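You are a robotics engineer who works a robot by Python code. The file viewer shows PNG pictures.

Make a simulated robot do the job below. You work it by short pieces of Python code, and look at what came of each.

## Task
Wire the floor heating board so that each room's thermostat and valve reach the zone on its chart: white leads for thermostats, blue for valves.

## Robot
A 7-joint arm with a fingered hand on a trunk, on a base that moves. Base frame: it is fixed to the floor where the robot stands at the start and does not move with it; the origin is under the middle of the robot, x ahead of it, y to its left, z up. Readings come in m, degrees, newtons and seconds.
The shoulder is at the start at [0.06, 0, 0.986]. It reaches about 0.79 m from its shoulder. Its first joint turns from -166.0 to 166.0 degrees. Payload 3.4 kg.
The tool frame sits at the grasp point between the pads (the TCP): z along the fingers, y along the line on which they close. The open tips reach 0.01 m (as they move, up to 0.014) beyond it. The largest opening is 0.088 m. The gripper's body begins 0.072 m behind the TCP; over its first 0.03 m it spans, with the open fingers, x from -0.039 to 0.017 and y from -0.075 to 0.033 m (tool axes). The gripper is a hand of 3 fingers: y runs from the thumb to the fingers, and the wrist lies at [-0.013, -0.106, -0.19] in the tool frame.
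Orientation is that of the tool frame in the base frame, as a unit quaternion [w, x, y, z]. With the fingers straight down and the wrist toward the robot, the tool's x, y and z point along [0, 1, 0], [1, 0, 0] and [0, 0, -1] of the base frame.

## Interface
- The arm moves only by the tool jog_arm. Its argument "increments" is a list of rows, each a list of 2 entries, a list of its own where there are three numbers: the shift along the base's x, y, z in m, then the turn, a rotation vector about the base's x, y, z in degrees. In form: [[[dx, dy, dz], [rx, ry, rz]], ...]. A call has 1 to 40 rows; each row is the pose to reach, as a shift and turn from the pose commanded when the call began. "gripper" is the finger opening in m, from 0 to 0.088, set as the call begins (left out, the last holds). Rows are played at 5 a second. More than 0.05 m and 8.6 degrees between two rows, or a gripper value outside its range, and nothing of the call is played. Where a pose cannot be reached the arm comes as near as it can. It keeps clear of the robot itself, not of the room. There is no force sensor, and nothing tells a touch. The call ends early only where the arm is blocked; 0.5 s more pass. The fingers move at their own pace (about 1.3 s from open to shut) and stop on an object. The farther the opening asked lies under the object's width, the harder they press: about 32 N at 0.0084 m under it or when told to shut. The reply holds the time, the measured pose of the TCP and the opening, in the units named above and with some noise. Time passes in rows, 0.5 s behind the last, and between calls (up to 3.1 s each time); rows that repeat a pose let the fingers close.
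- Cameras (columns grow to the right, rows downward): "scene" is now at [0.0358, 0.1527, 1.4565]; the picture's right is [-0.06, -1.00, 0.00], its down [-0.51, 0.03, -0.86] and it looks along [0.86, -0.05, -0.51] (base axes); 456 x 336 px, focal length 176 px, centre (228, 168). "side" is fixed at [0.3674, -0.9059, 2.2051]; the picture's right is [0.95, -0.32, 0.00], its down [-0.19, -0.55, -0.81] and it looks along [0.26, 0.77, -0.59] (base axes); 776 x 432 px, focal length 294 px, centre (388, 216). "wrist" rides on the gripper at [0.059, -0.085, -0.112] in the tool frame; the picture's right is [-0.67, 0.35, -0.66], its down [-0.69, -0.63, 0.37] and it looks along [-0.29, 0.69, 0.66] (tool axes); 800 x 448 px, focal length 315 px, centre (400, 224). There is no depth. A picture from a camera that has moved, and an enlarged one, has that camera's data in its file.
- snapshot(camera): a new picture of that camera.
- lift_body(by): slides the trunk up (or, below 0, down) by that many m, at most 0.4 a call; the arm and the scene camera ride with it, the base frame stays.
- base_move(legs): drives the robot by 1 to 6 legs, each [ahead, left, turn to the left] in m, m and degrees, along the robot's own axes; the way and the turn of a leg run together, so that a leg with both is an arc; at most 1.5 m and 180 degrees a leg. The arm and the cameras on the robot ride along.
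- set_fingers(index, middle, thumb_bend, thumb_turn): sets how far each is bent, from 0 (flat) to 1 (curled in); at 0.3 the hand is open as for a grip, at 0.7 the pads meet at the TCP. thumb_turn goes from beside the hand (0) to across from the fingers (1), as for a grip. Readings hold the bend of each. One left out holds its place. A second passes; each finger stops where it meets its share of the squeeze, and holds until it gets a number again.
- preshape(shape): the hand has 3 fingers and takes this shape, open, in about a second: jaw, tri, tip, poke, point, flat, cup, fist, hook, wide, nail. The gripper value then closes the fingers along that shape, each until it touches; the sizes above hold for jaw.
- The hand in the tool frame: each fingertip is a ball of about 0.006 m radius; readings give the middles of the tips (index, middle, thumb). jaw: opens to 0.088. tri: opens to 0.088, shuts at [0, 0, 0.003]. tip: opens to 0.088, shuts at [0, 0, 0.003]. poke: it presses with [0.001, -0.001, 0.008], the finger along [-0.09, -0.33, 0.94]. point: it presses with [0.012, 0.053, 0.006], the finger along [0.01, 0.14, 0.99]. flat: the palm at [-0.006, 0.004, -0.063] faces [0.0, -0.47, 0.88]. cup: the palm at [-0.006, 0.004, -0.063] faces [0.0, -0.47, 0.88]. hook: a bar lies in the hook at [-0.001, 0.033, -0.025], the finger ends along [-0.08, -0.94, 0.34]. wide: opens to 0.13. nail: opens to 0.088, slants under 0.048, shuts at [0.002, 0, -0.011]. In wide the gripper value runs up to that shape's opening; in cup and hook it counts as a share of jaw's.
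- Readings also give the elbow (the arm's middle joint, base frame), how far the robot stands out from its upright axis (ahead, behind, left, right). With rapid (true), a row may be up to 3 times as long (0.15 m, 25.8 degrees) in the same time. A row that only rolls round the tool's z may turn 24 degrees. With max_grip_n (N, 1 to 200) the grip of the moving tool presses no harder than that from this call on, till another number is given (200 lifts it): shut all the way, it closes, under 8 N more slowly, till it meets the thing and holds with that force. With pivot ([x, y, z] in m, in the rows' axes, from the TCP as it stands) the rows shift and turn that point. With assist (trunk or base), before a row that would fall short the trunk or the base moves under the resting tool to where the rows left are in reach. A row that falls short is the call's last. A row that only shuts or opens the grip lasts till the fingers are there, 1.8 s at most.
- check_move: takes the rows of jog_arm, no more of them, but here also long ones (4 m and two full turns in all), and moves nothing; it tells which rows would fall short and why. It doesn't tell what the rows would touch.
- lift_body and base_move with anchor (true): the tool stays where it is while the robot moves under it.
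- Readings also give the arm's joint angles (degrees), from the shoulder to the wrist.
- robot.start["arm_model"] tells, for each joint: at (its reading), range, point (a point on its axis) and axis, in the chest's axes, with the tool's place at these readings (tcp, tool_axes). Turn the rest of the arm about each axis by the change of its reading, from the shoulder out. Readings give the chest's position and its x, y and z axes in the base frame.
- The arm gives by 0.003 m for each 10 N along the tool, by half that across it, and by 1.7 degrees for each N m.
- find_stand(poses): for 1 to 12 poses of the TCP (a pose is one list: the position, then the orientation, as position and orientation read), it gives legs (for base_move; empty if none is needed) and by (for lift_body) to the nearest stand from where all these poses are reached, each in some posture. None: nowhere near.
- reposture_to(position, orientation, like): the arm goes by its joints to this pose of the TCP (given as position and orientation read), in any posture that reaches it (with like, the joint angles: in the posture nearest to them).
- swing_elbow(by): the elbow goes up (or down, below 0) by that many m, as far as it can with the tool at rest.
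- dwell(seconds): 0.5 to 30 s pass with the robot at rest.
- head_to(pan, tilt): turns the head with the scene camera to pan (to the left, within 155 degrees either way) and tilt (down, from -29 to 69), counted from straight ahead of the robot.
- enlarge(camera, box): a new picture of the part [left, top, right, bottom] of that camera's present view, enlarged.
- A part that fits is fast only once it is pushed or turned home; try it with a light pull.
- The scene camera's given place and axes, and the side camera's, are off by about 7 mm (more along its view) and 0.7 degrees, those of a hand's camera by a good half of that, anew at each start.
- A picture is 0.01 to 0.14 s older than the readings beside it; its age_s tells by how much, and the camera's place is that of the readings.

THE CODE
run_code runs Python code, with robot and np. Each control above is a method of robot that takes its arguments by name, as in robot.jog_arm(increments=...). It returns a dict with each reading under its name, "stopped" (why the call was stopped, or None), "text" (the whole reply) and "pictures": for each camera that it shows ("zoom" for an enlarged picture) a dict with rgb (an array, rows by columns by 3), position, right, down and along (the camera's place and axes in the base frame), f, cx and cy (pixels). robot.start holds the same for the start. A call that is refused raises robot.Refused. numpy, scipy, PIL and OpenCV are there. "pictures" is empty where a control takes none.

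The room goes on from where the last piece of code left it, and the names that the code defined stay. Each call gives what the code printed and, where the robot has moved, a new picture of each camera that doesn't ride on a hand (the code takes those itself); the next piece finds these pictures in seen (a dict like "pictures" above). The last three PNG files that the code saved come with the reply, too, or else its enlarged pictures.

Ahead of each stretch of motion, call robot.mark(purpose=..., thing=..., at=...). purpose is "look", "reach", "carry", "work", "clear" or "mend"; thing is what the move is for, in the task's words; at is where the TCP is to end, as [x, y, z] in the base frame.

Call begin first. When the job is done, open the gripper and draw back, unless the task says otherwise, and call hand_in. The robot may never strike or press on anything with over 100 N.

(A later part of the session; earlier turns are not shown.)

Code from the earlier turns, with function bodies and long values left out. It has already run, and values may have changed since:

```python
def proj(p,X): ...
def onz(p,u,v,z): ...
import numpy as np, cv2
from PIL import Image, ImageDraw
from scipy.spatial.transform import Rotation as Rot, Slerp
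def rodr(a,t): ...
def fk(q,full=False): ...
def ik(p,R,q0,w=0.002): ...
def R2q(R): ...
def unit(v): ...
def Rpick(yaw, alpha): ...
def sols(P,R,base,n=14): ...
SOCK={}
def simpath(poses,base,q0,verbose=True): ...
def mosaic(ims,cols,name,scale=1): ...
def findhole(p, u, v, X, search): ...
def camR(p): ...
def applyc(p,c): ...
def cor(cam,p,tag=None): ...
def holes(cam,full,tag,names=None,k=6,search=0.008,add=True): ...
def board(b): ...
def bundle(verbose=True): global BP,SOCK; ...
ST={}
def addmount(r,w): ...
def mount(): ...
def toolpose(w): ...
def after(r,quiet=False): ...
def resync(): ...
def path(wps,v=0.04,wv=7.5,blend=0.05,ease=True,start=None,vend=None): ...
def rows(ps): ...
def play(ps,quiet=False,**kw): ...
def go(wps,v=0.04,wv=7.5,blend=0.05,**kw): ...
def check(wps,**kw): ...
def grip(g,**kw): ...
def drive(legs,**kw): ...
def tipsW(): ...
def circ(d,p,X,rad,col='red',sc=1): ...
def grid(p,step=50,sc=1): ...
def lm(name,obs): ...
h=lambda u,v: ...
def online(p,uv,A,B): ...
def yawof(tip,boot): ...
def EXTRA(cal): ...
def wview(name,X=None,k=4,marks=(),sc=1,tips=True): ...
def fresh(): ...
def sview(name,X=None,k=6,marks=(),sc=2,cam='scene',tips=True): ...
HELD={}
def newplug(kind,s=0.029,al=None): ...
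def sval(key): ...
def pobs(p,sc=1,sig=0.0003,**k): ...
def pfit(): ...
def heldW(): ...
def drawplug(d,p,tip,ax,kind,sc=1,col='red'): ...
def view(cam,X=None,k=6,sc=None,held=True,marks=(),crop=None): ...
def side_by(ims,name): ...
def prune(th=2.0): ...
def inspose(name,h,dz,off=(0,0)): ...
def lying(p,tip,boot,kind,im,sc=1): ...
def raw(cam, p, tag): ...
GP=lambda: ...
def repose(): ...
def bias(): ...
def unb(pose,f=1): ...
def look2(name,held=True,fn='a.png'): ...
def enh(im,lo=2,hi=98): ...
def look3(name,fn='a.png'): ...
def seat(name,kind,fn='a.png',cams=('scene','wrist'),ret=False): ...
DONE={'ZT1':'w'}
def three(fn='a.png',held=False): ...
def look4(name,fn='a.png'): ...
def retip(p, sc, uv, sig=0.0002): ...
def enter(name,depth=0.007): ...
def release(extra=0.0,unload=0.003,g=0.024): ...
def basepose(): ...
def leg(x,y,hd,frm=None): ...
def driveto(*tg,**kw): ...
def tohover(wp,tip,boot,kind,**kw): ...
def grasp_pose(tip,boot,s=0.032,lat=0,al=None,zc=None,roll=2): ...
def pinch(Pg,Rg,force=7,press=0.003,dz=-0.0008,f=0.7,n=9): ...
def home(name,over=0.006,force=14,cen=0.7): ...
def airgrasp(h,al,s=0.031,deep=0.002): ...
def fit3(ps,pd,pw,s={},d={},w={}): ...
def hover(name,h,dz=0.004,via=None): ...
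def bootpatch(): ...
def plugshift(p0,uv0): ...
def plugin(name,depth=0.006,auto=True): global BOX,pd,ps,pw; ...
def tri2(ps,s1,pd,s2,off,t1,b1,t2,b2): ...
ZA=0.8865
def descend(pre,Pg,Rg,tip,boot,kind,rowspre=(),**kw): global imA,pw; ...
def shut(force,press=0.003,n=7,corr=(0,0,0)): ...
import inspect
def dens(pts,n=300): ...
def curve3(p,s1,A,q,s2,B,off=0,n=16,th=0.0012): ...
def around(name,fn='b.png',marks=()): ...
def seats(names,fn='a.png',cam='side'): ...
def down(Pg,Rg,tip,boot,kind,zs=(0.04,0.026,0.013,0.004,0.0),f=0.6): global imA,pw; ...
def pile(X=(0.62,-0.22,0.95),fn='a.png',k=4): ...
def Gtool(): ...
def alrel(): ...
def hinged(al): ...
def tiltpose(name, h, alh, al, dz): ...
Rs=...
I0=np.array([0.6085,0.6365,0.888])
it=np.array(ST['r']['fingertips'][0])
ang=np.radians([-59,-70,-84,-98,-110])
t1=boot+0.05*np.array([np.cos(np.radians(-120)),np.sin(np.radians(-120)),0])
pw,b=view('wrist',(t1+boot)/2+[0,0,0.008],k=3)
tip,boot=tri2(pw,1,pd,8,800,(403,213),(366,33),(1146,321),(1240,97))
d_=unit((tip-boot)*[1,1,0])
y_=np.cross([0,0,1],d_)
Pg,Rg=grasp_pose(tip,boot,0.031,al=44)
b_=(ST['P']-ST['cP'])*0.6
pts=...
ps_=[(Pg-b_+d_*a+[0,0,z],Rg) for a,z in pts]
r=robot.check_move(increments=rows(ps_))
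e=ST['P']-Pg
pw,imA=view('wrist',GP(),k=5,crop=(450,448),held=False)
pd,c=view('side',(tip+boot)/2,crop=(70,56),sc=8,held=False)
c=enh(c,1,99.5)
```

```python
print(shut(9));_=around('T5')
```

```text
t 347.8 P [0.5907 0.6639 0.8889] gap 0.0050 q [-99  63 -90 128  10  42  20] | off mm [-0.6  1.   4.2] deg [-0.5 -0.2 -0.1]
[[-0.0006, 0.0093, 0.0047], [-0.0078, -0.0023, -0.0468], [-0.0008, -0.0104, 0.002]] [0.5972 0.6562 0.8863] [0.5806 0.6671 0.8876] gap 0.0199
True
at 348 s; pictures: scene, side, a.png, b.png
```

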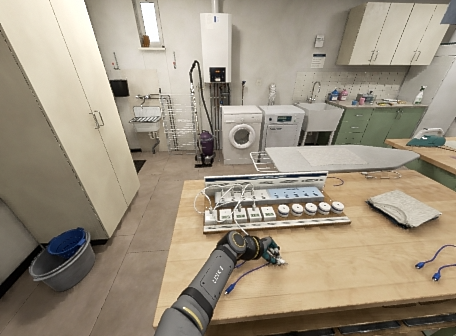

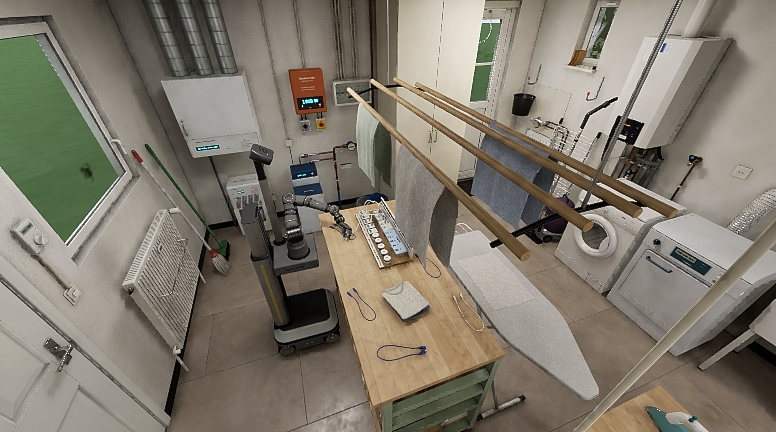

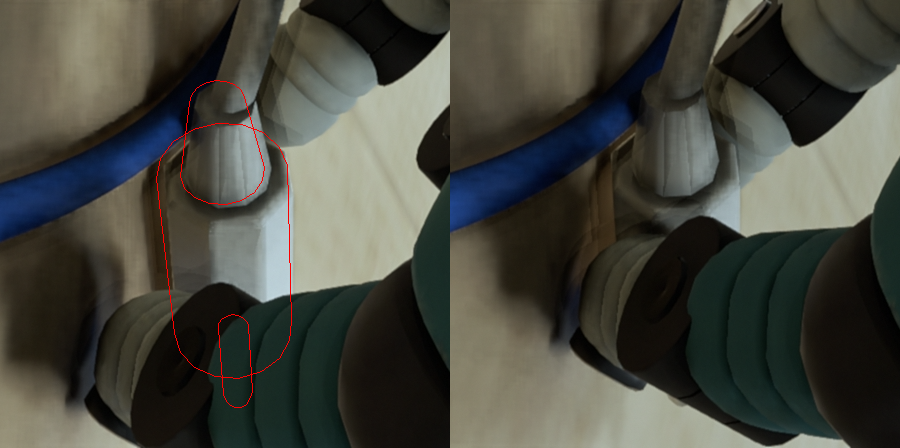

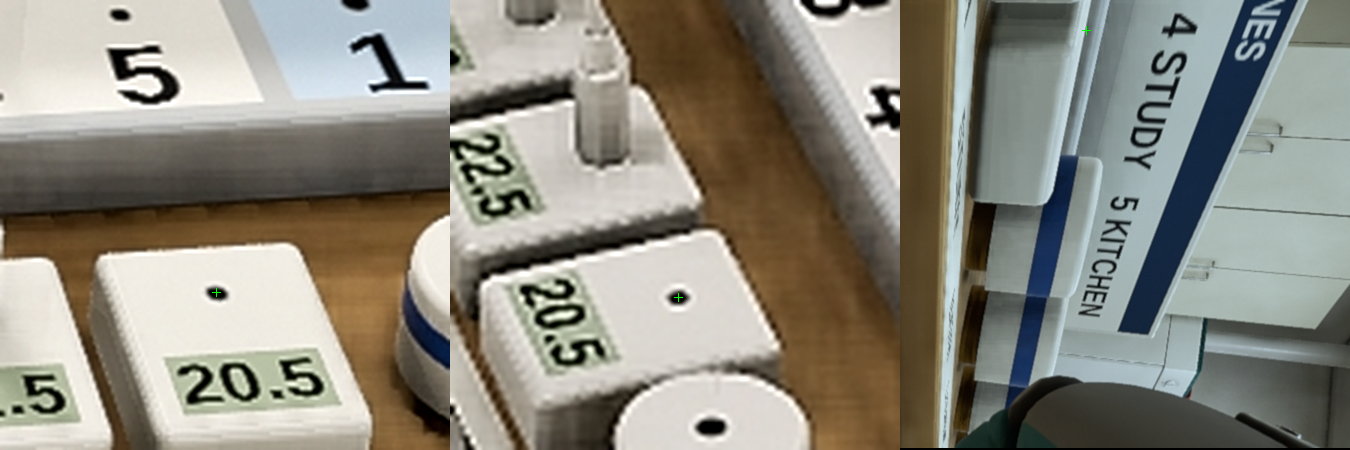

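```python
newplug('w',0.031,39)
P1,R1=inspose('T5',42,0.028);c0=ST['cP'].copy()
robot.mark(purpose='carry',thing='white lead',at=inspose('T5',42,0.0)[0].tolist())
ps_=[(c0+[0,0,0.006],Rg),(c0+[0,0,0.016],Rg)]
ps_+=path([(c0+[0.015,0,0.06],Rpick(-120,30)),(P1+[-0.09,-0.01,0.02],Rpick(-132,-22)),(P1+[-0.02,-0.003,0.015],R1),(P1,R1)],start=ps_[-1],v=0.03,wv=7,blend=0.03)
r=robot.check_move(increments=rows(ps_));print(len(ps_),r['text'])
if 'every row' in r['text']:
    play(ps_);print(ST['r']['fingertips']);ps,pd,pw=three(held=True)
```

```text
18 every row is in reach
fingertips at the last pose, as now bent (base frame): [[0.793, 0.645, 0.983], [0.753, 0.623, 1.01], [0.778, 0.658, 0.984]]
t 352.2 P [0.7829 0.6476 0.9868] gap 0.0043 q [-126   -9 -135  117  118    5  -65] | off mm [-3.  -1.6  0.7] deg [-0.2 -0.   0.2]
[[0.0009, 0.0088, 0.0032], [-0.0073, -0.0024, -0.0485], [-0.0008, -0.0125, 0.0023]]
at 352 s; pictures: scene, side, a.png
```

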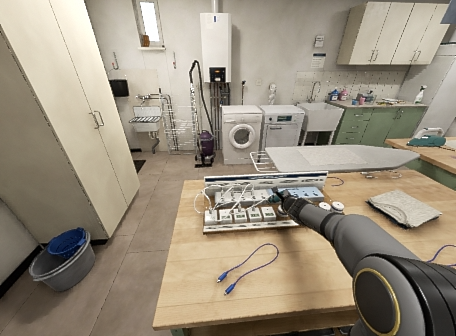

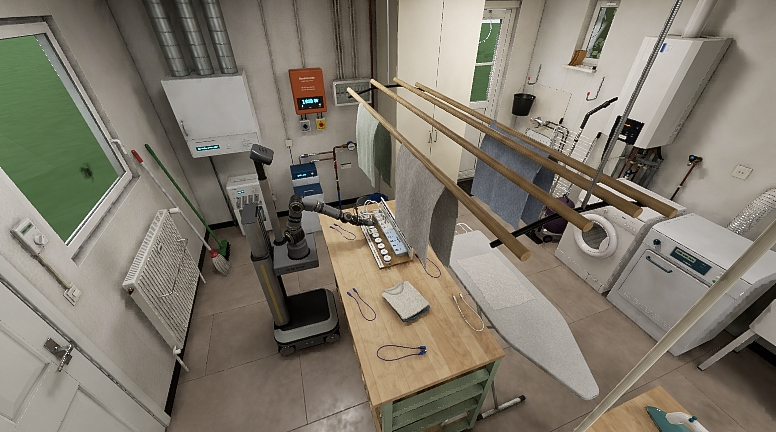

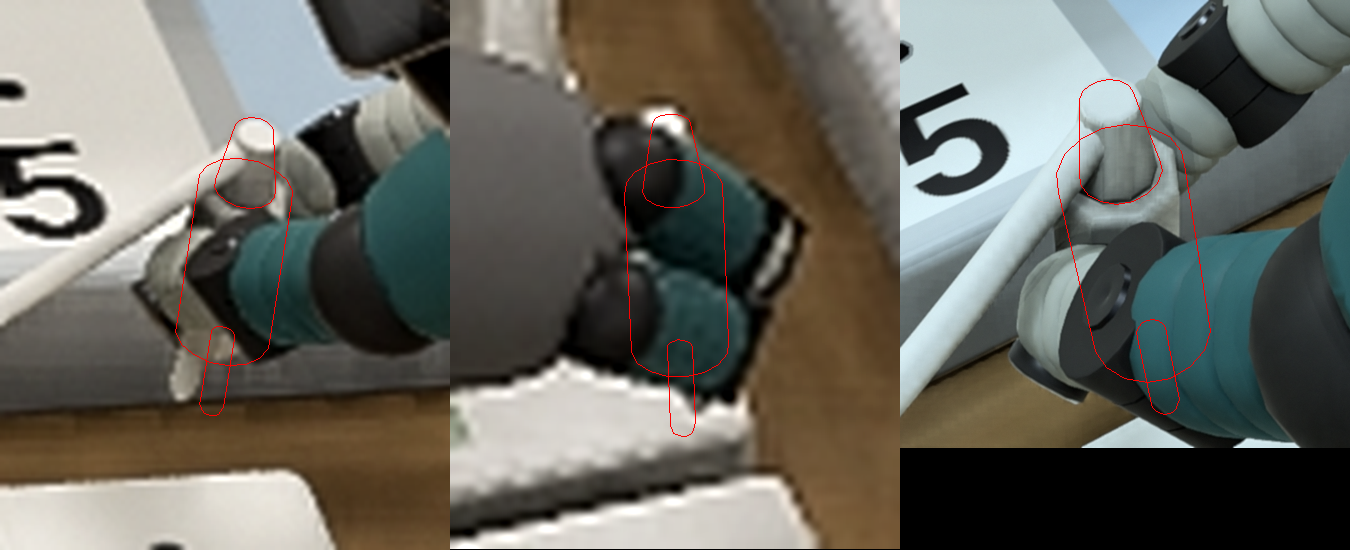

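```python
_=pile((0.79,0.72,0.96),'a.png',k=6)
p_,b=view('wrist',GP(),k=1,held=False);b.save('b.png')
```

```text
at 352 s; pictures: a.png, b.png
```

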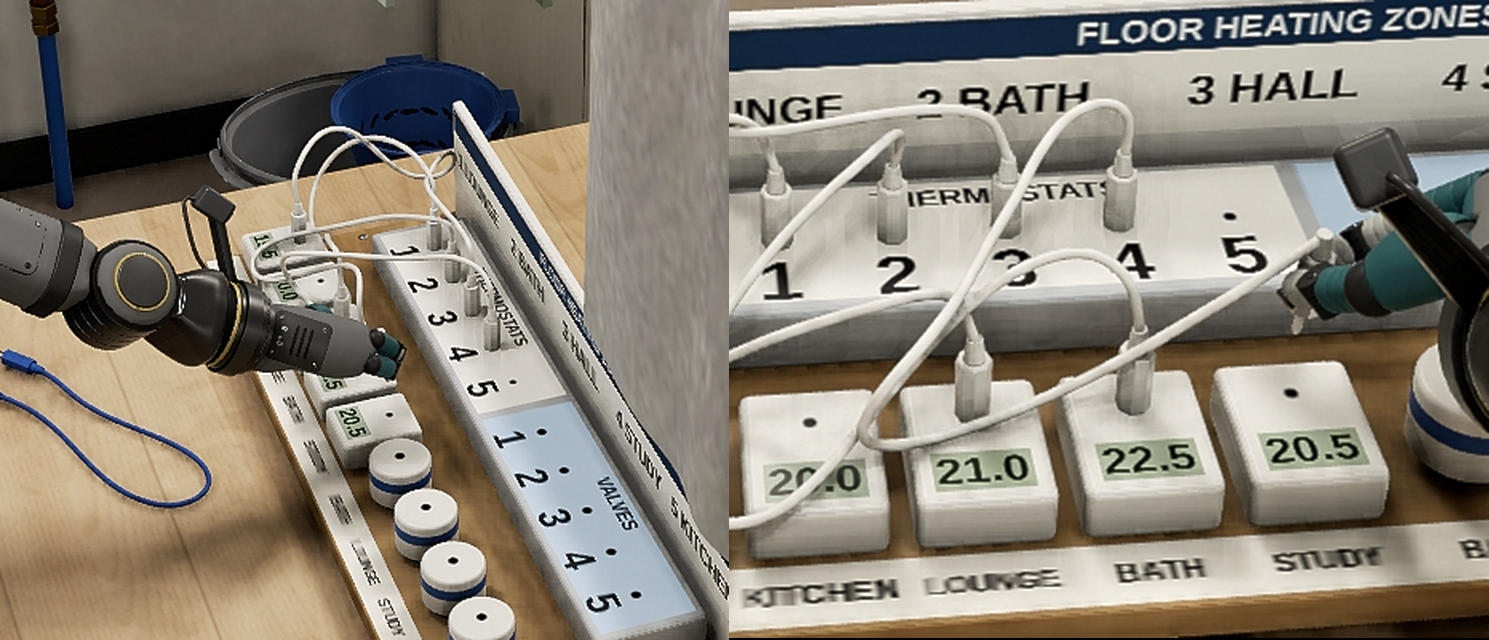

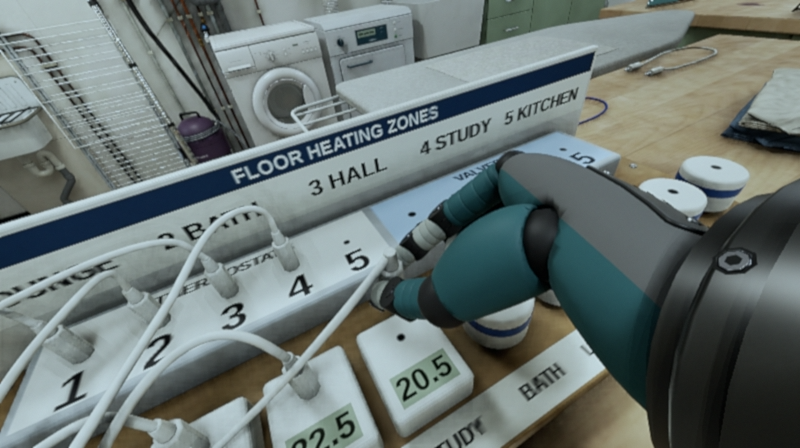

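```python
newplug('w',0.031,50)
fit3(ps,pd,pw,dict(tip=(180,399),boot=(256,135)),dict(boot=(214,121)),dict(boot=(210,102),rear=(216,186)));print(alrel())
ps,pd,pw=three(held=True)
```

```text
tip(tool) mm [-21.7  -1.8  25.7] sd [0.3 0.5 0.4] side -0.2 pitch 5.2 deg s 31.6 res [-0.   0.3 -0.1 -0.3 -0.9  0.9 -0.   0.7 -0.4 -1.7  0.2 -0.5  0.2 -0.   0.5]
(array([0.7864, 0.6531, 0.9537]), array([ 0.0733,  0.0679, -0.995 ]))
44.817956737717005
at 352 s; pictures: a.png
```

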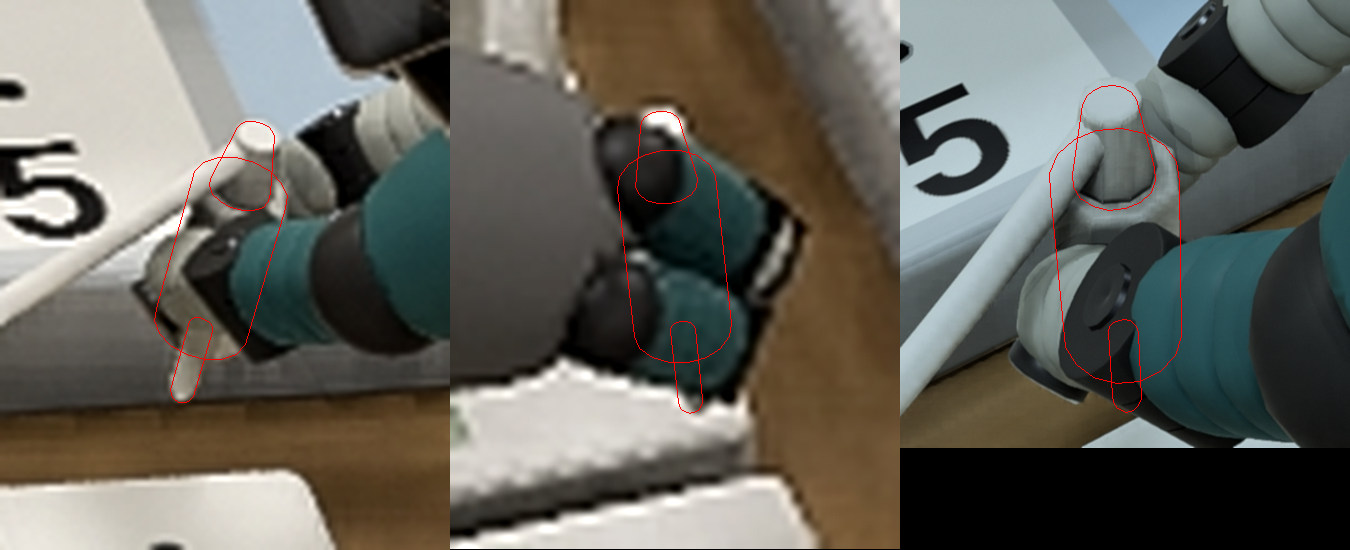

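```python
print(check([inspose('T5',42,0.004),inspose('T5',42,-0.02)])['text'][:200])
hover('T5',42);ps,pd,pw=look4('T5')
```

```text
every row is in reach
fingertips at the last pose, as now bent (base frame): [[0.794, 0.644, 0.935], [0.755, 0.623, 0.966], [0.778, 0.658, 0.935]]
every row is in reach
fingertips at the last pose, as now bent (base frame): [[0.794, 0.644, 0.935], [0.755, 0.623, 0.966], [0.778, 0.658, 0.935]]
t 353.3 P [0.787  0.6488 0.9601] gap 0.0043 q [-139  -11 -147  115  122    1  -71] | off mm [-1.5 -0.3 -0.8] deg [0.1 0.1 0.3]
[[0.0009, 0.0088, 0.0032], [-0.0073, -0.0024, -0.0485], [-0.0008, -0.0125, 0.0023]]
tip-hole mm [0.8 1.1 2.2] axis [-0.002   0.0018 -1.    ]
at 353 s; pictures: scene, side, a.png
```

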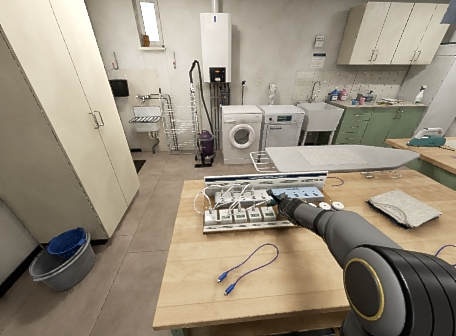

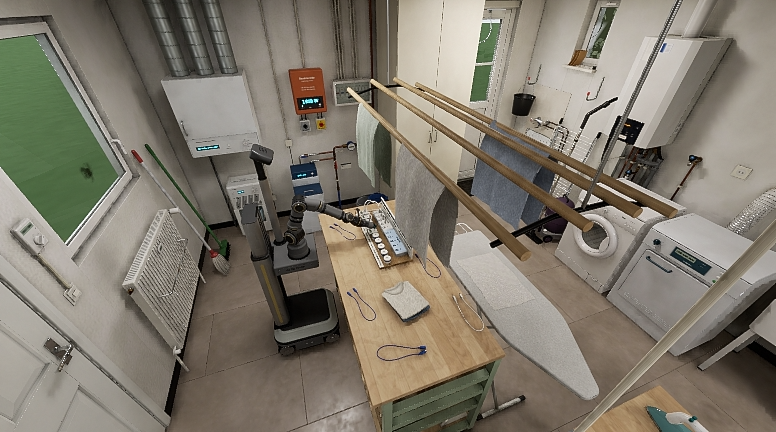

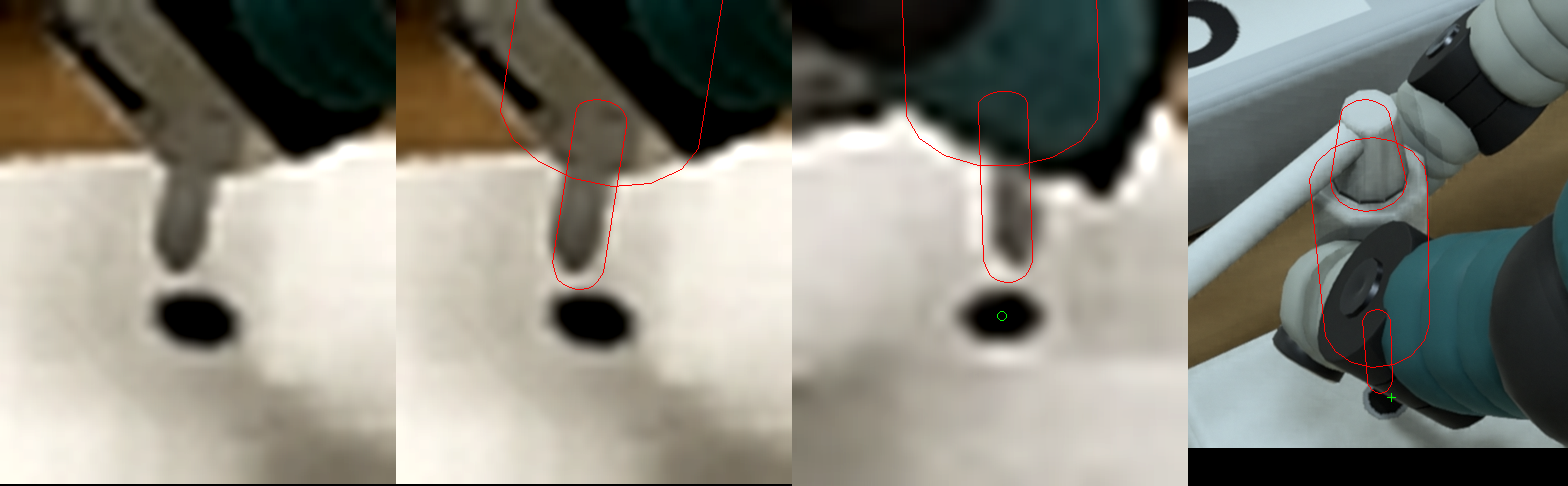

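```python
retip(pd,18,(224,269));retip(ps,11,(177,275));print(np.round((heldW()[0]-SOCK['T5'])*1e3,1));print(plugin('T5'))
```

```text
retip [0.6 0.2 0.4]
retip [-0.1 -0.1 -0.1]
[1.2 1.1 2.5]
shift [-1.2 -1.1 -2.5]
t 355.3 P [0.7847 0.6479 0.9525] gap 0.0043 q [-139  -12 -147  116  163    2 -112] | off mm [-2.6 -0.1  1. ] deg [ 0.1 -0.   0.2]
[[0.0009, 0.0088, 0.0032], [-0.0064, -0.0024, -0.0472], [-0.0003, -0.0119, 0.003]] [-1.   0.2 -5.1]
plug shift mm [-0.3 -0.4] score 0.78 depth -5.1
t 356.3 P [0.7859 0.6459 0.9483] gap 0.0034 q [-138  -13 -146  116  164    3 -114] | off mm [-2.1 -1.9 11.7] deg [ 0.2 -0.3  0.7]
!! short time_s: 356.3
position: [0.7855, 0.6472, 0.9484]
orientation: [-0.138, 0.858, 0.337, 0.361]
finger_gap: 0.0034
shape: tip
bend: [0.65, 1.0, 0.66, 1.0]
fingertips: [[0.0004, 0.0082, 0.0045], [-0.007, -0.0018, -0.0487], [-0.0001, -0.0097, 0.0018]]
joint angles: [-137.6, -13.2, -145.8, 116.5, 164.2, 3.3, -114.5]
elbow: [0.342, 0.6536, 1.2341]
out of reach, approached as far as the arm can: row 4 (row 4: joint 3, 5 at its end (1 is at the shoulder); short by 0.004 m and 1.0 degrees)
joints allow a turn about the tool's z of: [0.0, -200.0]
trunk travel left (down, up): [-0.458, 0.132]
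robot x, y, h
[[0.0004, 0.0082, 0.0045], [-0.007, -0.0018, -0.0487], [-0.0001, -0.0097, 0.0018]] [ 0.3 -1.7 -9.3]
True
at 356 s; pictures: scene, side, a.png
```

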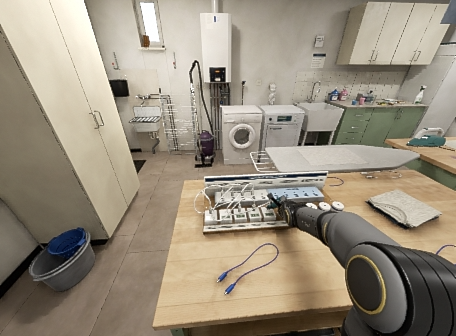

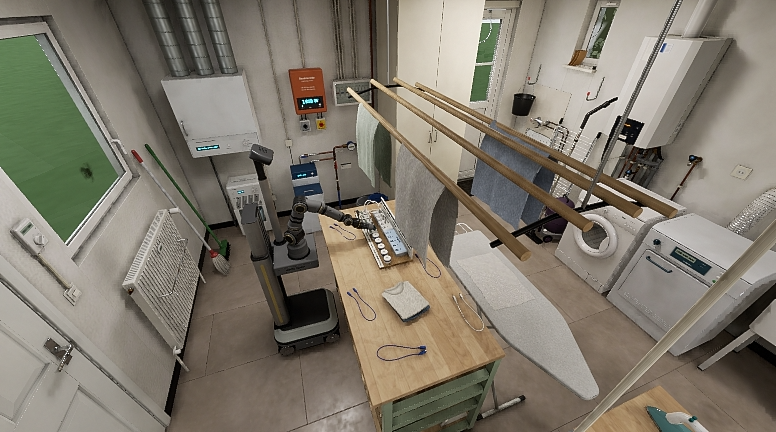

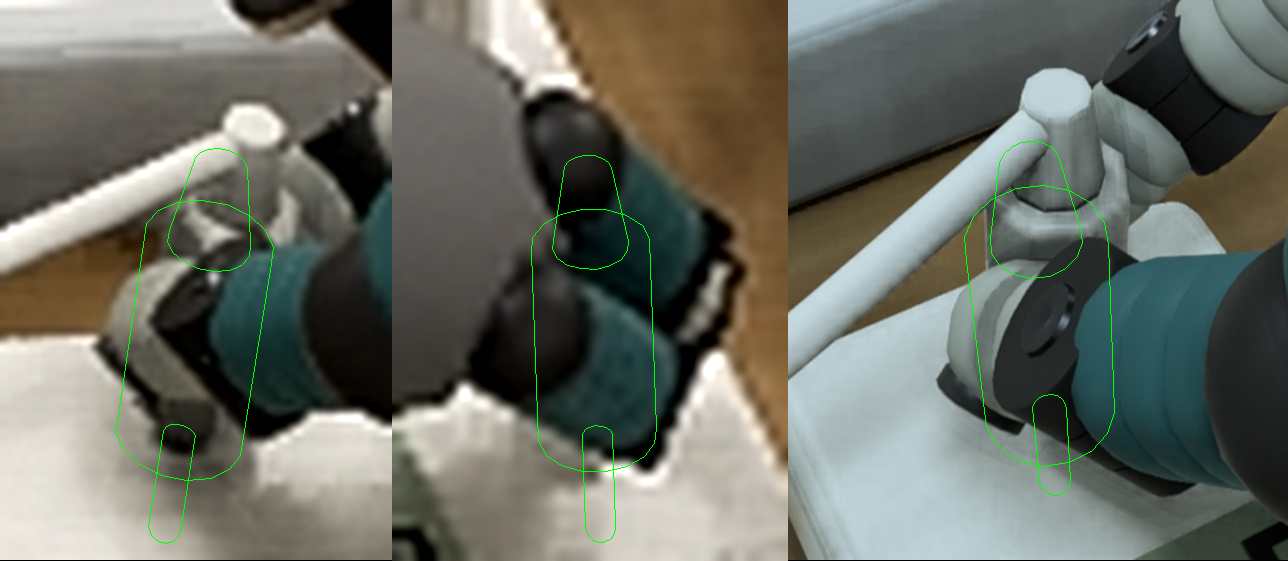

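```python
DONE.pop('T5',None)
r=robot.check_move(increments=[[[0,0,0],[0,0,0]]]);print(r['text']);print(np.round(tipsW(),4));print(ST['r']['text'])
for j in robot.start['arm_model']['joints'] if 'joints' in robot.start['arm_model'] else []: print(j['range'])
yv=ST['R'][:,1]
for name_,rv in [('none',np.zeros(3)),('hinge+',yv*4),('hinge-',-yv*4),('yaw+',np.array([0,0,4.])),('yaw-',np.array([0,0,-4.]))]:
    r=robot.check_move(increments=[[[0,0.0003*i,-0.002*i],(rv*i/5).tolist()] for i in range(1,6)]);print(name_,r['text'][:120])
```

```text
every row is in reach
fingertips at the last pose, as now bent (base frame): [[0.794, 0.643, 0.943], [0.755, 0.621, 0.974], [0.779, 0.656, 0.944]]
[[0.794  0.6422 0.9455]
 [0.7554 0.6205 0.9774]
 [0.7802 0.6539 0.9469]]
time_s: 356.3
position: [0.7855, 0.6472, 0.9484]
orientation: [-0.138, 0.858, 0.337, 0.361]
finger_gap: 0.0034
shape: tip
bend: [0.65, 1.0, 0.66, 1.0]
fingertips: [[0.0004, 0.0082, 0.0045], [-0.007, -0.0018, -0.0487], [-0.0001, -0.0097, 0.0018]]
joint angles: [-137.6, -13.2, -145.8, 116.5, 164.2, 3.3, -114.5]
elbow: [0.342, 0.6536, 1.2341]
out of reach, approached as far as the arm can: row 4 (row 4: joint 3, 5 at its end (1 is at the shoulder); short by 0.004 m and 1.0 degrees)
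joints allow a turn about the tool's z of: [0.0, -200.0]
trunk travel left (down, up): [-0.458, 0.132]
robot x, y, heading: [0.2034, 0.6987, -1.2]
stands out: [0.599, 0.246, 0.27, 0.271]
chest position: [0.2044, 0.6997, 0.9834]
chest axes: [[0.9998, -0.0197, 0.0008], [0.0197, 0.9998, -0.0004], [-0.0008, 0.0004, 1.0]]
head pan, tilt: [-3.2, 30.6]
none every row is in reach
fingertips at the last pose, as now bent (base frame): [[0.794, 0.645, 0.933], [0.755, 0.623, 0.96
hinge+ every row is in reach
fingertips at the last pose, as now bent (base frame): [[0.794, 0.645, 0.933], [0.753, 0.621, 0.96
hinge- would fall short: row 3, 4, 5 (row 3: joint 3, 5 at its end (1 is at the shoulder); short by 0.004 m and 1.0 degrees; an
yaw+ every row is in reach
fingertips at the last pose, as now bent (base frame): [[0.794, 0.645, 0.933], [0.757, 0.621, 0.96
yaw- would fall short: row 2, 3, 4, 5 (row 2: joint 3, 5 at its end (1 is at the shoulder); short by 0.003 m and 1.0 degrees;
at 356 s; pictures: scene, side
```

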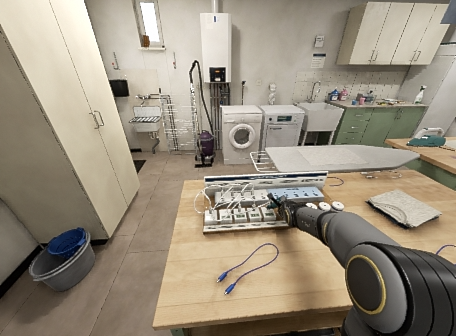

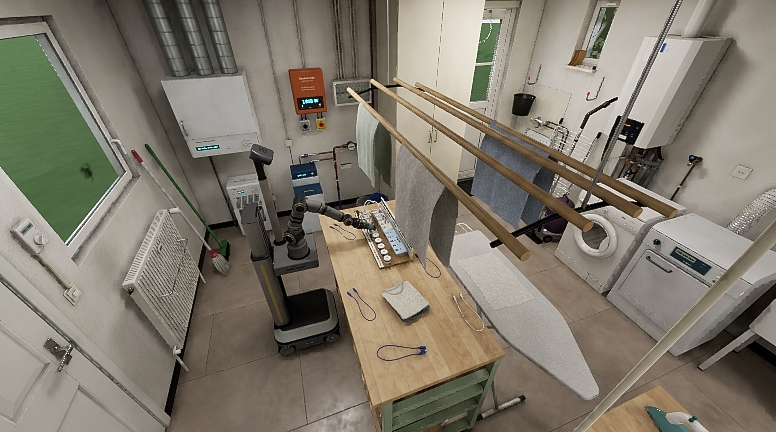

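```python
ST['cP']=ST['P']+np.array([-0.0005,0.0014,-0.0027]);ST['cR']=ST['R'].copy()
c0,R0=ST['cP'].copy(),ST['cR'].copy()
rv=yv*2+np.array([0,0,2.]);G_=c0+R0@Gtool();ps_=[]
for i in range(1,6):
    Q=Rot.from_rotvec(np.radians(rv*i/5)).as_matrix();ps_.append((G_+Q@(c0-G_)+np.array([-0.0003,0.0022,0])*min(i/2,1)-[0,0,0.0095*i/5],Q@R0))
r=robot.check_move(increments=rows(ps_));print(r['text'][:100])
if 'every row' in r['text']:
    play(ps_,max_grip_n=14);print(ST['r']['fingertips'],np.round((heldW()[0]-SOCK['T5'])*1e3,1));seat('T5','w',cams=('scene','side','wrist'))
```

```text
every row is in reach
fingertips at the last pose, as now bent (base frame): [[0.793, 0.646, 0.933],
t 357.7 P [0.7858 0.6474 0.94  ] gap 0.0034 q [-131  -16 -140  117  160    7 -113] | off mm [ 0.6 -2.   4. ] deg [-0.2 -0.2 -0.3]
[[0.0004, 0.0082, 0.0045], [-0.007, -0.0018, -0.0487], [0.0009, -0.0112, 0.0021]] [  1.    0.5 -17.5]
at 358 s; pictures: scene, side, a.png
```

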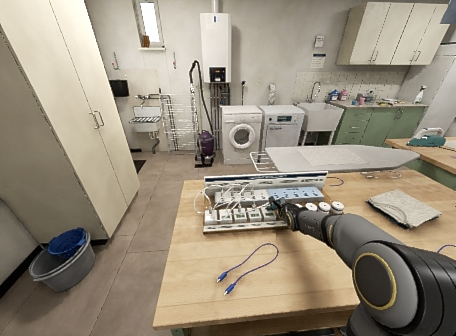

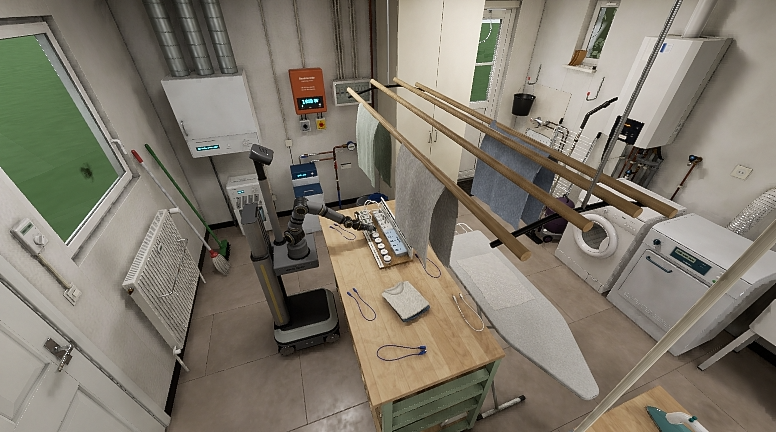

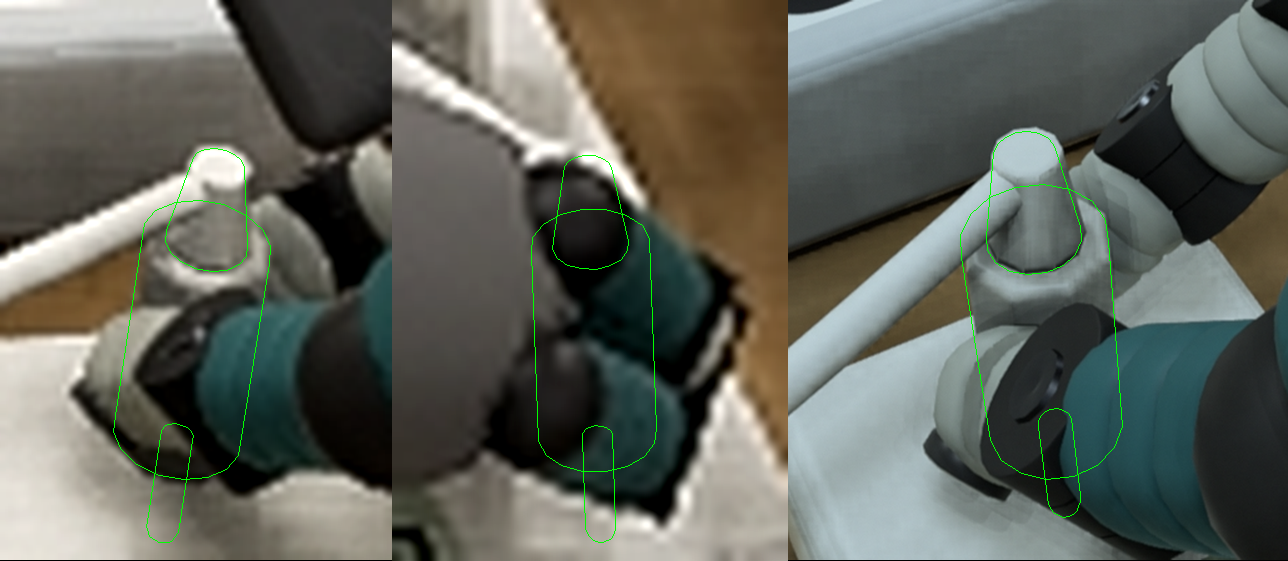

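```python
DONE['T5']='w'
print(robot.start['arm_model'])
pd,c=view('side',np.array([0.93,-0.10,0.885]),crop=(560,432),sc=2,held=False,k=5)
c=enh(c,0.5,99.8);d=ImageDraw.Draw(c)
for x in np.arange(0.7,1.16,0.05):
    for y in np.arange(-0.35,0.3,0.05):
        u,v=proj(pd,np.array([x,y,0.883]));d.ellipse([u*2-1.5,v*2-1.5,u*2+1.5,v*2+1.5],fill='red')
        if abs(x*10-round(x*10))<1e-6 and abs(y*10-round(y*10))<1e-6: d.text((u*2+3,v*2),'%.1f,%.1f'%(x,y),fill='red')
c.save('a.png')
```

```text
{'at': [-9.69, -18.34, -69.97, 87.27, 15.14, 80.97, -62.13], 'range': [[-164.0, 164.0], [-84.0, 118.0], [-147.0, 147.0], [2.0, 147.0], [-164.0, 164.0], [-115.0, 115.0], [-172.0, 172.0]], 'point': [[0.0608, -0.0001, -0.1532], [0.0609, -0.0001, 0.0003], [0.0367, -0.0042, 0.0745], [-0.0032, -0.0438, 0.2512], [0.0315, -0.1309, 0.2986], [0.1294, -0.3153, 0.3308], [0.1714, -0.3153, 0.2749]], 'axis': [[-0.0009, 0.0001, -1.0], [-0.1684, 0.9857, 0.0002], [-0.3093, -0.0531, 0.9495], [0.8217, 0.4877, 0.2949], [0.4635, -0.8729, 0.1523], [0.7065, 0.4678, 0.531], [0.6009, -0.0002, -0.7993]], 'slides': [False, False, False, False, False, False, False], 'tcp': [0.2351, -0.3027, 0.1409], 'tool_axes': [[-0.0001, 1.0, -0.0004], [1.0, 0.0001, -0.0011], [-0.0011, -0.0004, -1.0]]}
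at 358 s; pictures: a.png
```

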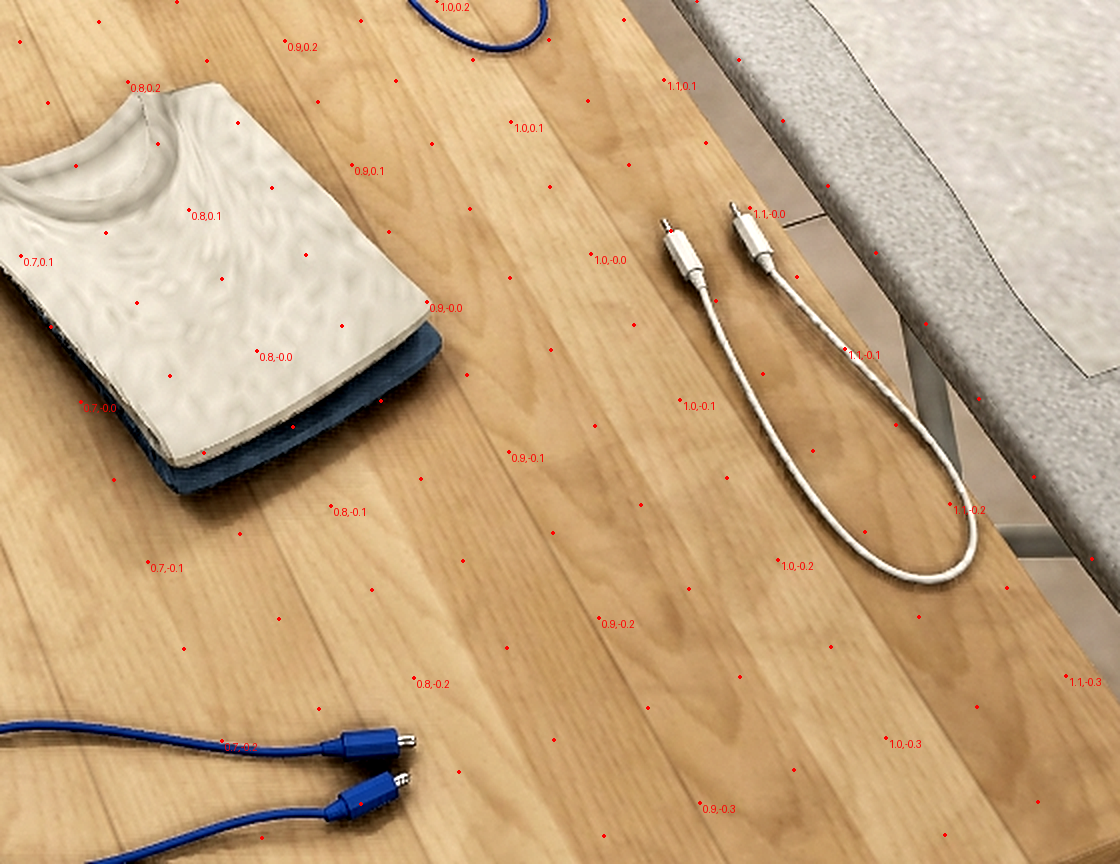

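```python
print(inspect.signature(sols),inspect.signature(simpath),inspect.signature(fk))
def Rrake(yaw,rho,tilt=0):
    R=Rpick(-90,0);R=rodr([0,1,0],-np.radians(rho))@R
    f=R@unit(np.array([0,0.6,0.8]));R=rodr(f,np.radians(tilt))@R
    return rodr([0,0,1],np.radians(yaw))@R
print(Rrake(0,30),Rrake(0,30,12)[2])
pre,back=release(unload=0.005)
Pu=np.array([0.66,0.62,1.13]);Ru=Rpick(-110,-20)
wp=[back,(back[0]+[-0.04,-0.02,0.05],back[1]),(Pu,Ru)]
r=check(wp)
try:
    print(sols(np.array([0.72,0.75,1.12]),Rrake(10,12),np.array([0.205,0.70,0])))
except Exception as e: print(e)
```

```text
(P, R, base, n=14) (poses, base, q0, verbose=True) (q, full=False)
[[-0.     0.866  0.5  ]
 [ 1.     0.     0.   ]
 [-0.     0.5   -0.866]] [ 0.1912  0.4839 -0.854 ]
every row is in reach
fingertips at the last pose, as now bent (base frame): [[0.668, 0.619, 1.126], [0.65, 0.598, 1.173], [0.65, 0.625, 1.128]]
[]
at 358 s; pictures: scene, side
```

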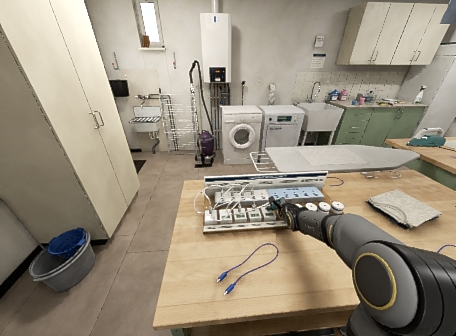

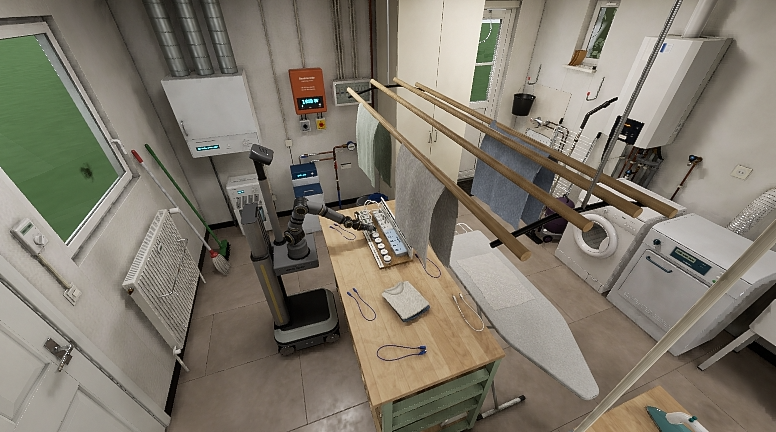

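```python
q=np.array(ST['r']['joint angles']);print(fk(q));print(ST['r']['chest position'])
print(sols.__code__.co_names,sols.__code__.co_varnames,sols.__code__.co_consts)
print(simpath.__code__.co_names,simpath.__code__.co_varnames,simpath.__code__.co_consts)
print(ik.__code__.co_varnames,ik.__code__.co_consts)
sh=np.array([0.205-0.22,0.70+0.20,0])
Pr=np.array([1.02,-0.125,0.90])+sh+[0,0,0.15]
wp2=wp+[(np.array([0.72,0.72,1.13]),Rrake(10,12)),(Pr,Rrake(12,30,10))]
r=check(wp2)
```

```text
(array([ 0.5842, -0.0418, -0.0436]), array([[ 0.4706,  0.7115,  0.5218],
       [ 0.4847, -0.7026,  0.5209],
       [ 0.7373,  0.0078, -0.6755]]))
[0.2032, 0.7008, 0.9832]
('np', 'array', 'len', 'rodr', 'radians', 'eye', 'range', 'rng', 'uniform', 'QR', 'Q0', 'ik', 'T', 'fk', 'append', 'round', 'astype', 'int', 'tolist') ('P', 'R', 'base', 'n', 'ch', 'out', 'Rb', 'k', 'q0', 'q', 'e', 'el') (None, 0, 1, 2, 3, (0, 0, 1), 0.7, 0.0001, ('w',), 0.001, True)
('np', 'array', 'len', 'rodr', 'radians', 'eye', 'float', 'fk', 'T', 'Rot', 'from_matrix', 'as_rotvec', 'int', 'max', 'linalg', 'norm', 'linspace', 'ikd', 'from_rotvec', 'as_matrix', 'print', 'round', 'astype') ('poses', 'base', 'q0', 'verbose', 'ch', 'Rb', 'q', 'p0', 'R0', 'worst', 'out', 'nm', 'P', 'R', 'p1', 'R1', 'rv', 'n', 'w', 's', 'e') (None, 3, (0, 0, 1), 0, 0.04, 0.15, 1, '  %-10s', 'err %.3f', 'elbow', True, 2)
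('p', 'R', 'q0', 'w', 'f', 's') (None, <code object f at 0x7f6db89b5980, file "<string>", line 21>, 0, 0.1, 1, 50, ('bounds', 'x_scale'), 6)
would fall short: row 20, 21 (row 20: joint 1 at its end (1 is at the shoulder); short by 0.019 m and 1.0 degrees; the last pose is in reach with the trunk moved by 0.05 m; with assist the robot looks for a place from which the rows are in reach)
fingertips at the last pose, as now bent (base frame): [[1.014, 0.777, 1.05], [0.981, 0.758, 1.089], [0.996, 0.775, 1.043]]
at 358 s; pictures: scene, side
```

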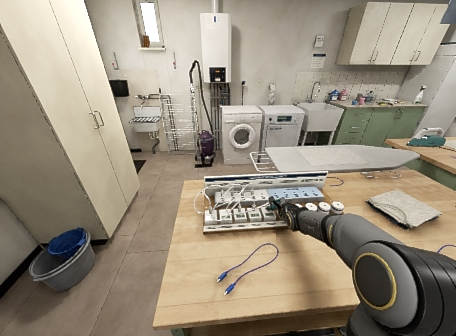

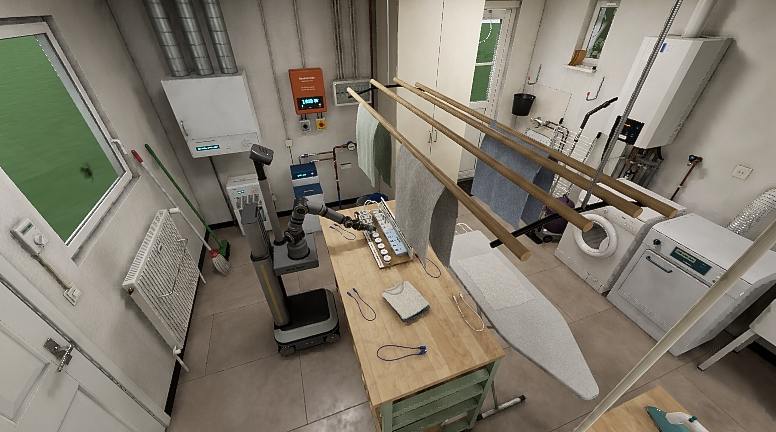

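```python
HELD.clear();robot.mark(purpose='clear',thing='white lead',at=Pu.tolist())
play(pre+path(wp,start=pre[-1],blend=0.03),gripper=0.024)
seats(['T5','T4','ZT4','ZT3'])
B=np.array(ST['r']['chest position']);q=np.array(ST['r']['joint angles'])
for s_ in sols(np.array([0.74,0.72,1.12]),Rrake(10,12),B): print(s_)
print()
for s_ in sols(Pr-[0,0,0.15],Rrake(12,30,10),B): print(s_)
```

```text
t 361.4 P [0.6589 0.6194 1.128 ] gap 0.0238 q [ -76  -43  -57   96  137  -66 -139] | off mm [-1.1 -0.6 -2. ] deg [ 0.3  0.5 -0.2]
([-37, -2, -38, 91, 11, 43, -17], [0.29, 0.69, 1.25])
([35, -2, 31, 91, 16, 43, -20], [0.29, 0.7, 1.25])
([59, 67, 126, 91, 91, -81, -148], [0.41, 0.51, 1.11])
([38, -2, 34, 91, -163, -43, 159], [0.29, 0.7, 1.25])
([-81, 23, -105, 91, 53, 54, -41], [0.31, 0.79, 1.23])
([47, -3, 43, 91, 18, 44, -21], [0.29, 0.71, 1.25])
([32, -2, 28, 91, 16, 43, -20], [0.29, 0.7, 1.25])
([45, -3, 41, 91, 17, 44, -21], [0.29, 0.71, 1.25])
([24, -2, 21, 91, 16, 43, -20], [0.29, 0.7, 1.25])
([-15, -2, -17, 91, 13, 43, -18], [0.29, 0.7, 1.25])
([-6, -2, -8, 91, 14, 43, -19], [0.29, 0.7, 1.25])
([2, -2, -1, 91, 14, 43, -19], [0.29, 0.7, 1.25])
([29, -2, 25, 91, -164, -43, 160], [0.29, 0.7, 1.25])
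([124, -64, 56, 91, -80, -90, 130], [0.42, 0.87, 1.12])

([-8, 67, -16, 40, 73, 16, -53], [0.52, 0.72, 1.06])
([8, 68, 28, 40, -15, 9, -2], [0.52, 0.68, 1.05])
([10, 69, 33, 40, -29, 10, 7], [0.52, 0.68, 1.05])
([4, 67, 18, 40, 12, 9, -21], [0.52, 0.69, 1.06])
([158, -80, 110, 40, 120, 32, -49], [0.52, 0.77, 1.02])
([-22, 79, -68, 40, 118, 31, -49], [0.52, 0.77, 1.02])
([-14, 69, -35, 40, -88, -21, 125], [0.52, 0.74, 1.05])
([9, 69, 31, 40, -24, 10, 4], [0.52, 0.68, 1.05])
([-2, 66, -1, 40, 52, 12, -45], [0.52, 0.71, 1.06])
([-15, 70, -38, 40, -85, -22, 125], [0.52, 0.75, 1.05])
([9, 69, 30, 40, -21, 9, 2], [0.52, 0.68, 1.05])
([-17, 72, -45, 40, -79, -24, 126], [0.52, 0.75, 1.04])
at 361 s; pictures: scene, side, a.png
```

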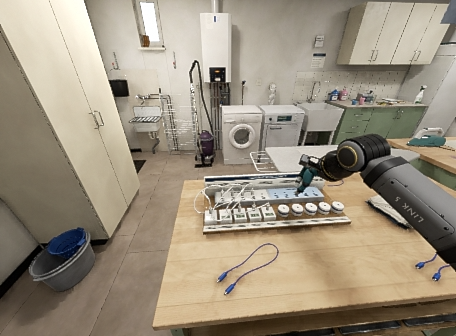

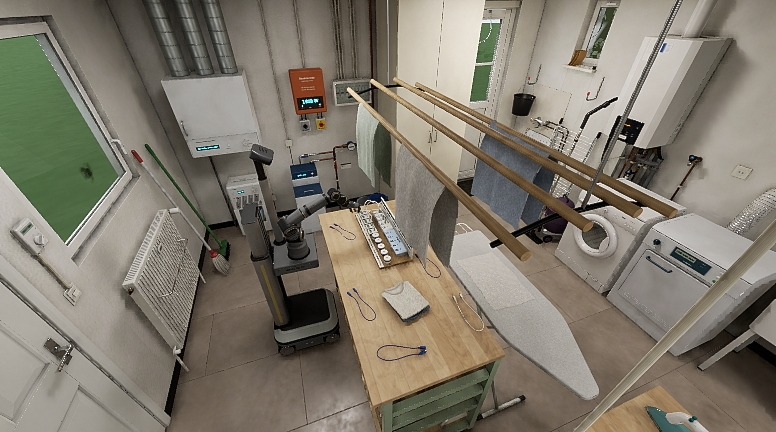

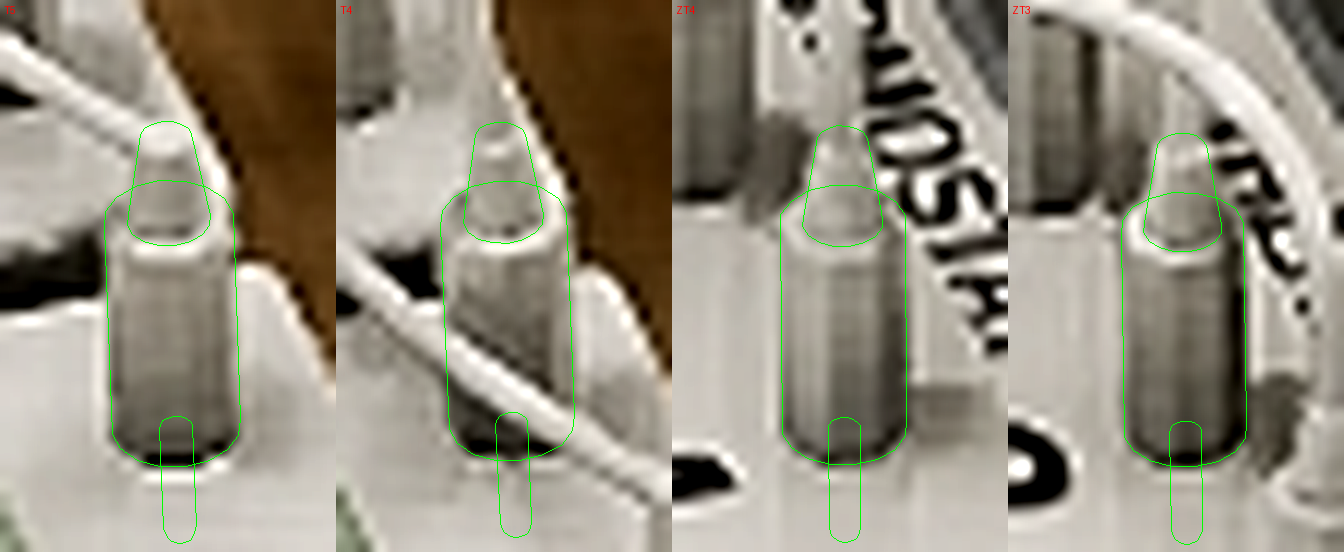

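```python
def chest():
    r=ST['r'];return np.array(r['chest position']),np.array(r['chest axes']).T
def jsim(q0,q1,n=11):
    B,C=chest()
    for f in np.linspace(0,1,n):
        p,R=fk(q0+(q1-q0)*f);P=B+C@p;R=C@R
        print('%.1f'%f,np.round(P,2),'cam',np.round(P+R@[0.059,-0.085,-0.112],2),'wrist',np.round(P+R@[-0.013,-0.106,-0.19],2))
Pt=np.array([0.78,0.74,1.13]);Rt=Rrake(10,15);B,C=chest()
q1=ik(C.T@(Pt-B),C.T@Rt,np.array([-45,15,-50,88,30,40,-30.]));q1=np.array(q1[0] if isinstance(q1,tuple) else q1);print(q1)
jsim(q,q1)
```

```text
[-48.3199   8.1634 -52.3271  82.7909  23.6142  42.3802 -21.9615]
0.0 [0.66 0.62 1.13] cam [0.59 0.66 1.26] wrist [0.54 0.58 1.3 ]
0.1 [0.7  0.59 1.17] cam [0.61 0.66 1.27] wrist [0.54 0.59 1.31]
0.2 [0.73 0.57 1.22] cam [0.63 0.66 1.3 ] wrist [0.54 0.61 1.32]
0.3 [0.75 0.58 1.28] cam [0.64 0.67 1.32] wrist [0.54 0.62 1.33]
0.4 [0.77 0.6  1.32] cam [0.64 0.69 1.33] wrist [0.55 0.64 1.33]
0.5 [0.78 0.64 1.34] cam [0.65 0.72 1.33] wrist [0.56 0.65 1.33]
0.6 [0.79 0.69 1.33] cam [0.65 0.74 1.32] wrist [0.57 0.66 1.33]
0.7 [0.8  0.73 1.3 ] cam [0.65 0.76 1.3 ] wrist [0.59 0.67 1.32]
0.8 [0.8  0.75 1.25] cam [0.65 0.77 1.27] wrist [0.6  0.68 1.31]
0.9 [0.79 0.76 1.19] cam [0.65 0.78 1.25] wrist [0.62 0.69 1.3 ]
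1.0 [0.78 0.74 1.13] cam [0.66 0.78 1.22] wrist [0.63 0.7  1.29]
at 361 s; pictures: none, as the robot has not moved
```

```python
Pt=np.array([0.78,0.74,1.17])
robot.mark(purpose='reach',thing='white lead',at=[1.02,-0.125,0.90])
try:
    r=robot.reposture_to(position=Pt.tolist(),orientation=[float(x) for x in R2q(Rt)],like=[-45,12,-50,80,25,42,-22])
    ST.pop('cP',None);after(r);ST['cP']=Pt.copy();ST['cR']=Rt.copy();print(ST['P']-Pt)
    r=robot.set_fingers(index=0.45,middle=0.45,thumb_bend=0.1,thumb_turn=0.0);after(r);print(r['text'])
except robot.Refused as e: print('refused',e)
```

```text
t 364.3 P [0.7812 0.7407 1.1692] gap 0.0237 q [-36  10 -41  72  22  50 -19]
[ 0.0012  0.0007 -0.0008]
t 366.5 P [0.7802 0.7397 1.1698] gap 0.0825 q [-36  10 -41  72  22  50 -19] | off mm [ 0.2 -0.3 -0.2] deg [-0.   0.   0.2]
time_s: 366.5
position: [0.779, 0.739, 1.1713]
orientation: [0.084, 0.636, 0.761, 0.1]
finger_gap: 0.0825
shape: fingers
bend: [0.45, 0.66, 0.23, 0.73]
fingertips: [[0.0041, 0.0332, 0.0043], [-0.0087, 0.0194, -0.0086], [0.0312, -0.061, -0.0068]]
joint angles: [-36.2, 9.8, -41.4, 72.2, 21.9, 50.3, -19.3]
elbow: [0.3353, 0.7216, 1.2388]
trunk travel left (down, up): [-0.458, 0.132]
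robot x, y, heading: [0.2034, 0.6987, -1.2]
stands out: [0.626, 0.246, 0.27, 0.271]
chest position: [0.2048, 0.7001, 0.9855]
chest axes: [[0.9998, -0.0197, 0.0003], [0.0197, 0.9998, -0.0006], [-0.0003, 0.0006, 1.0]]
head pan, tilt: [-3.2, 30.6]
at 367 s; pictures: scene, side
```

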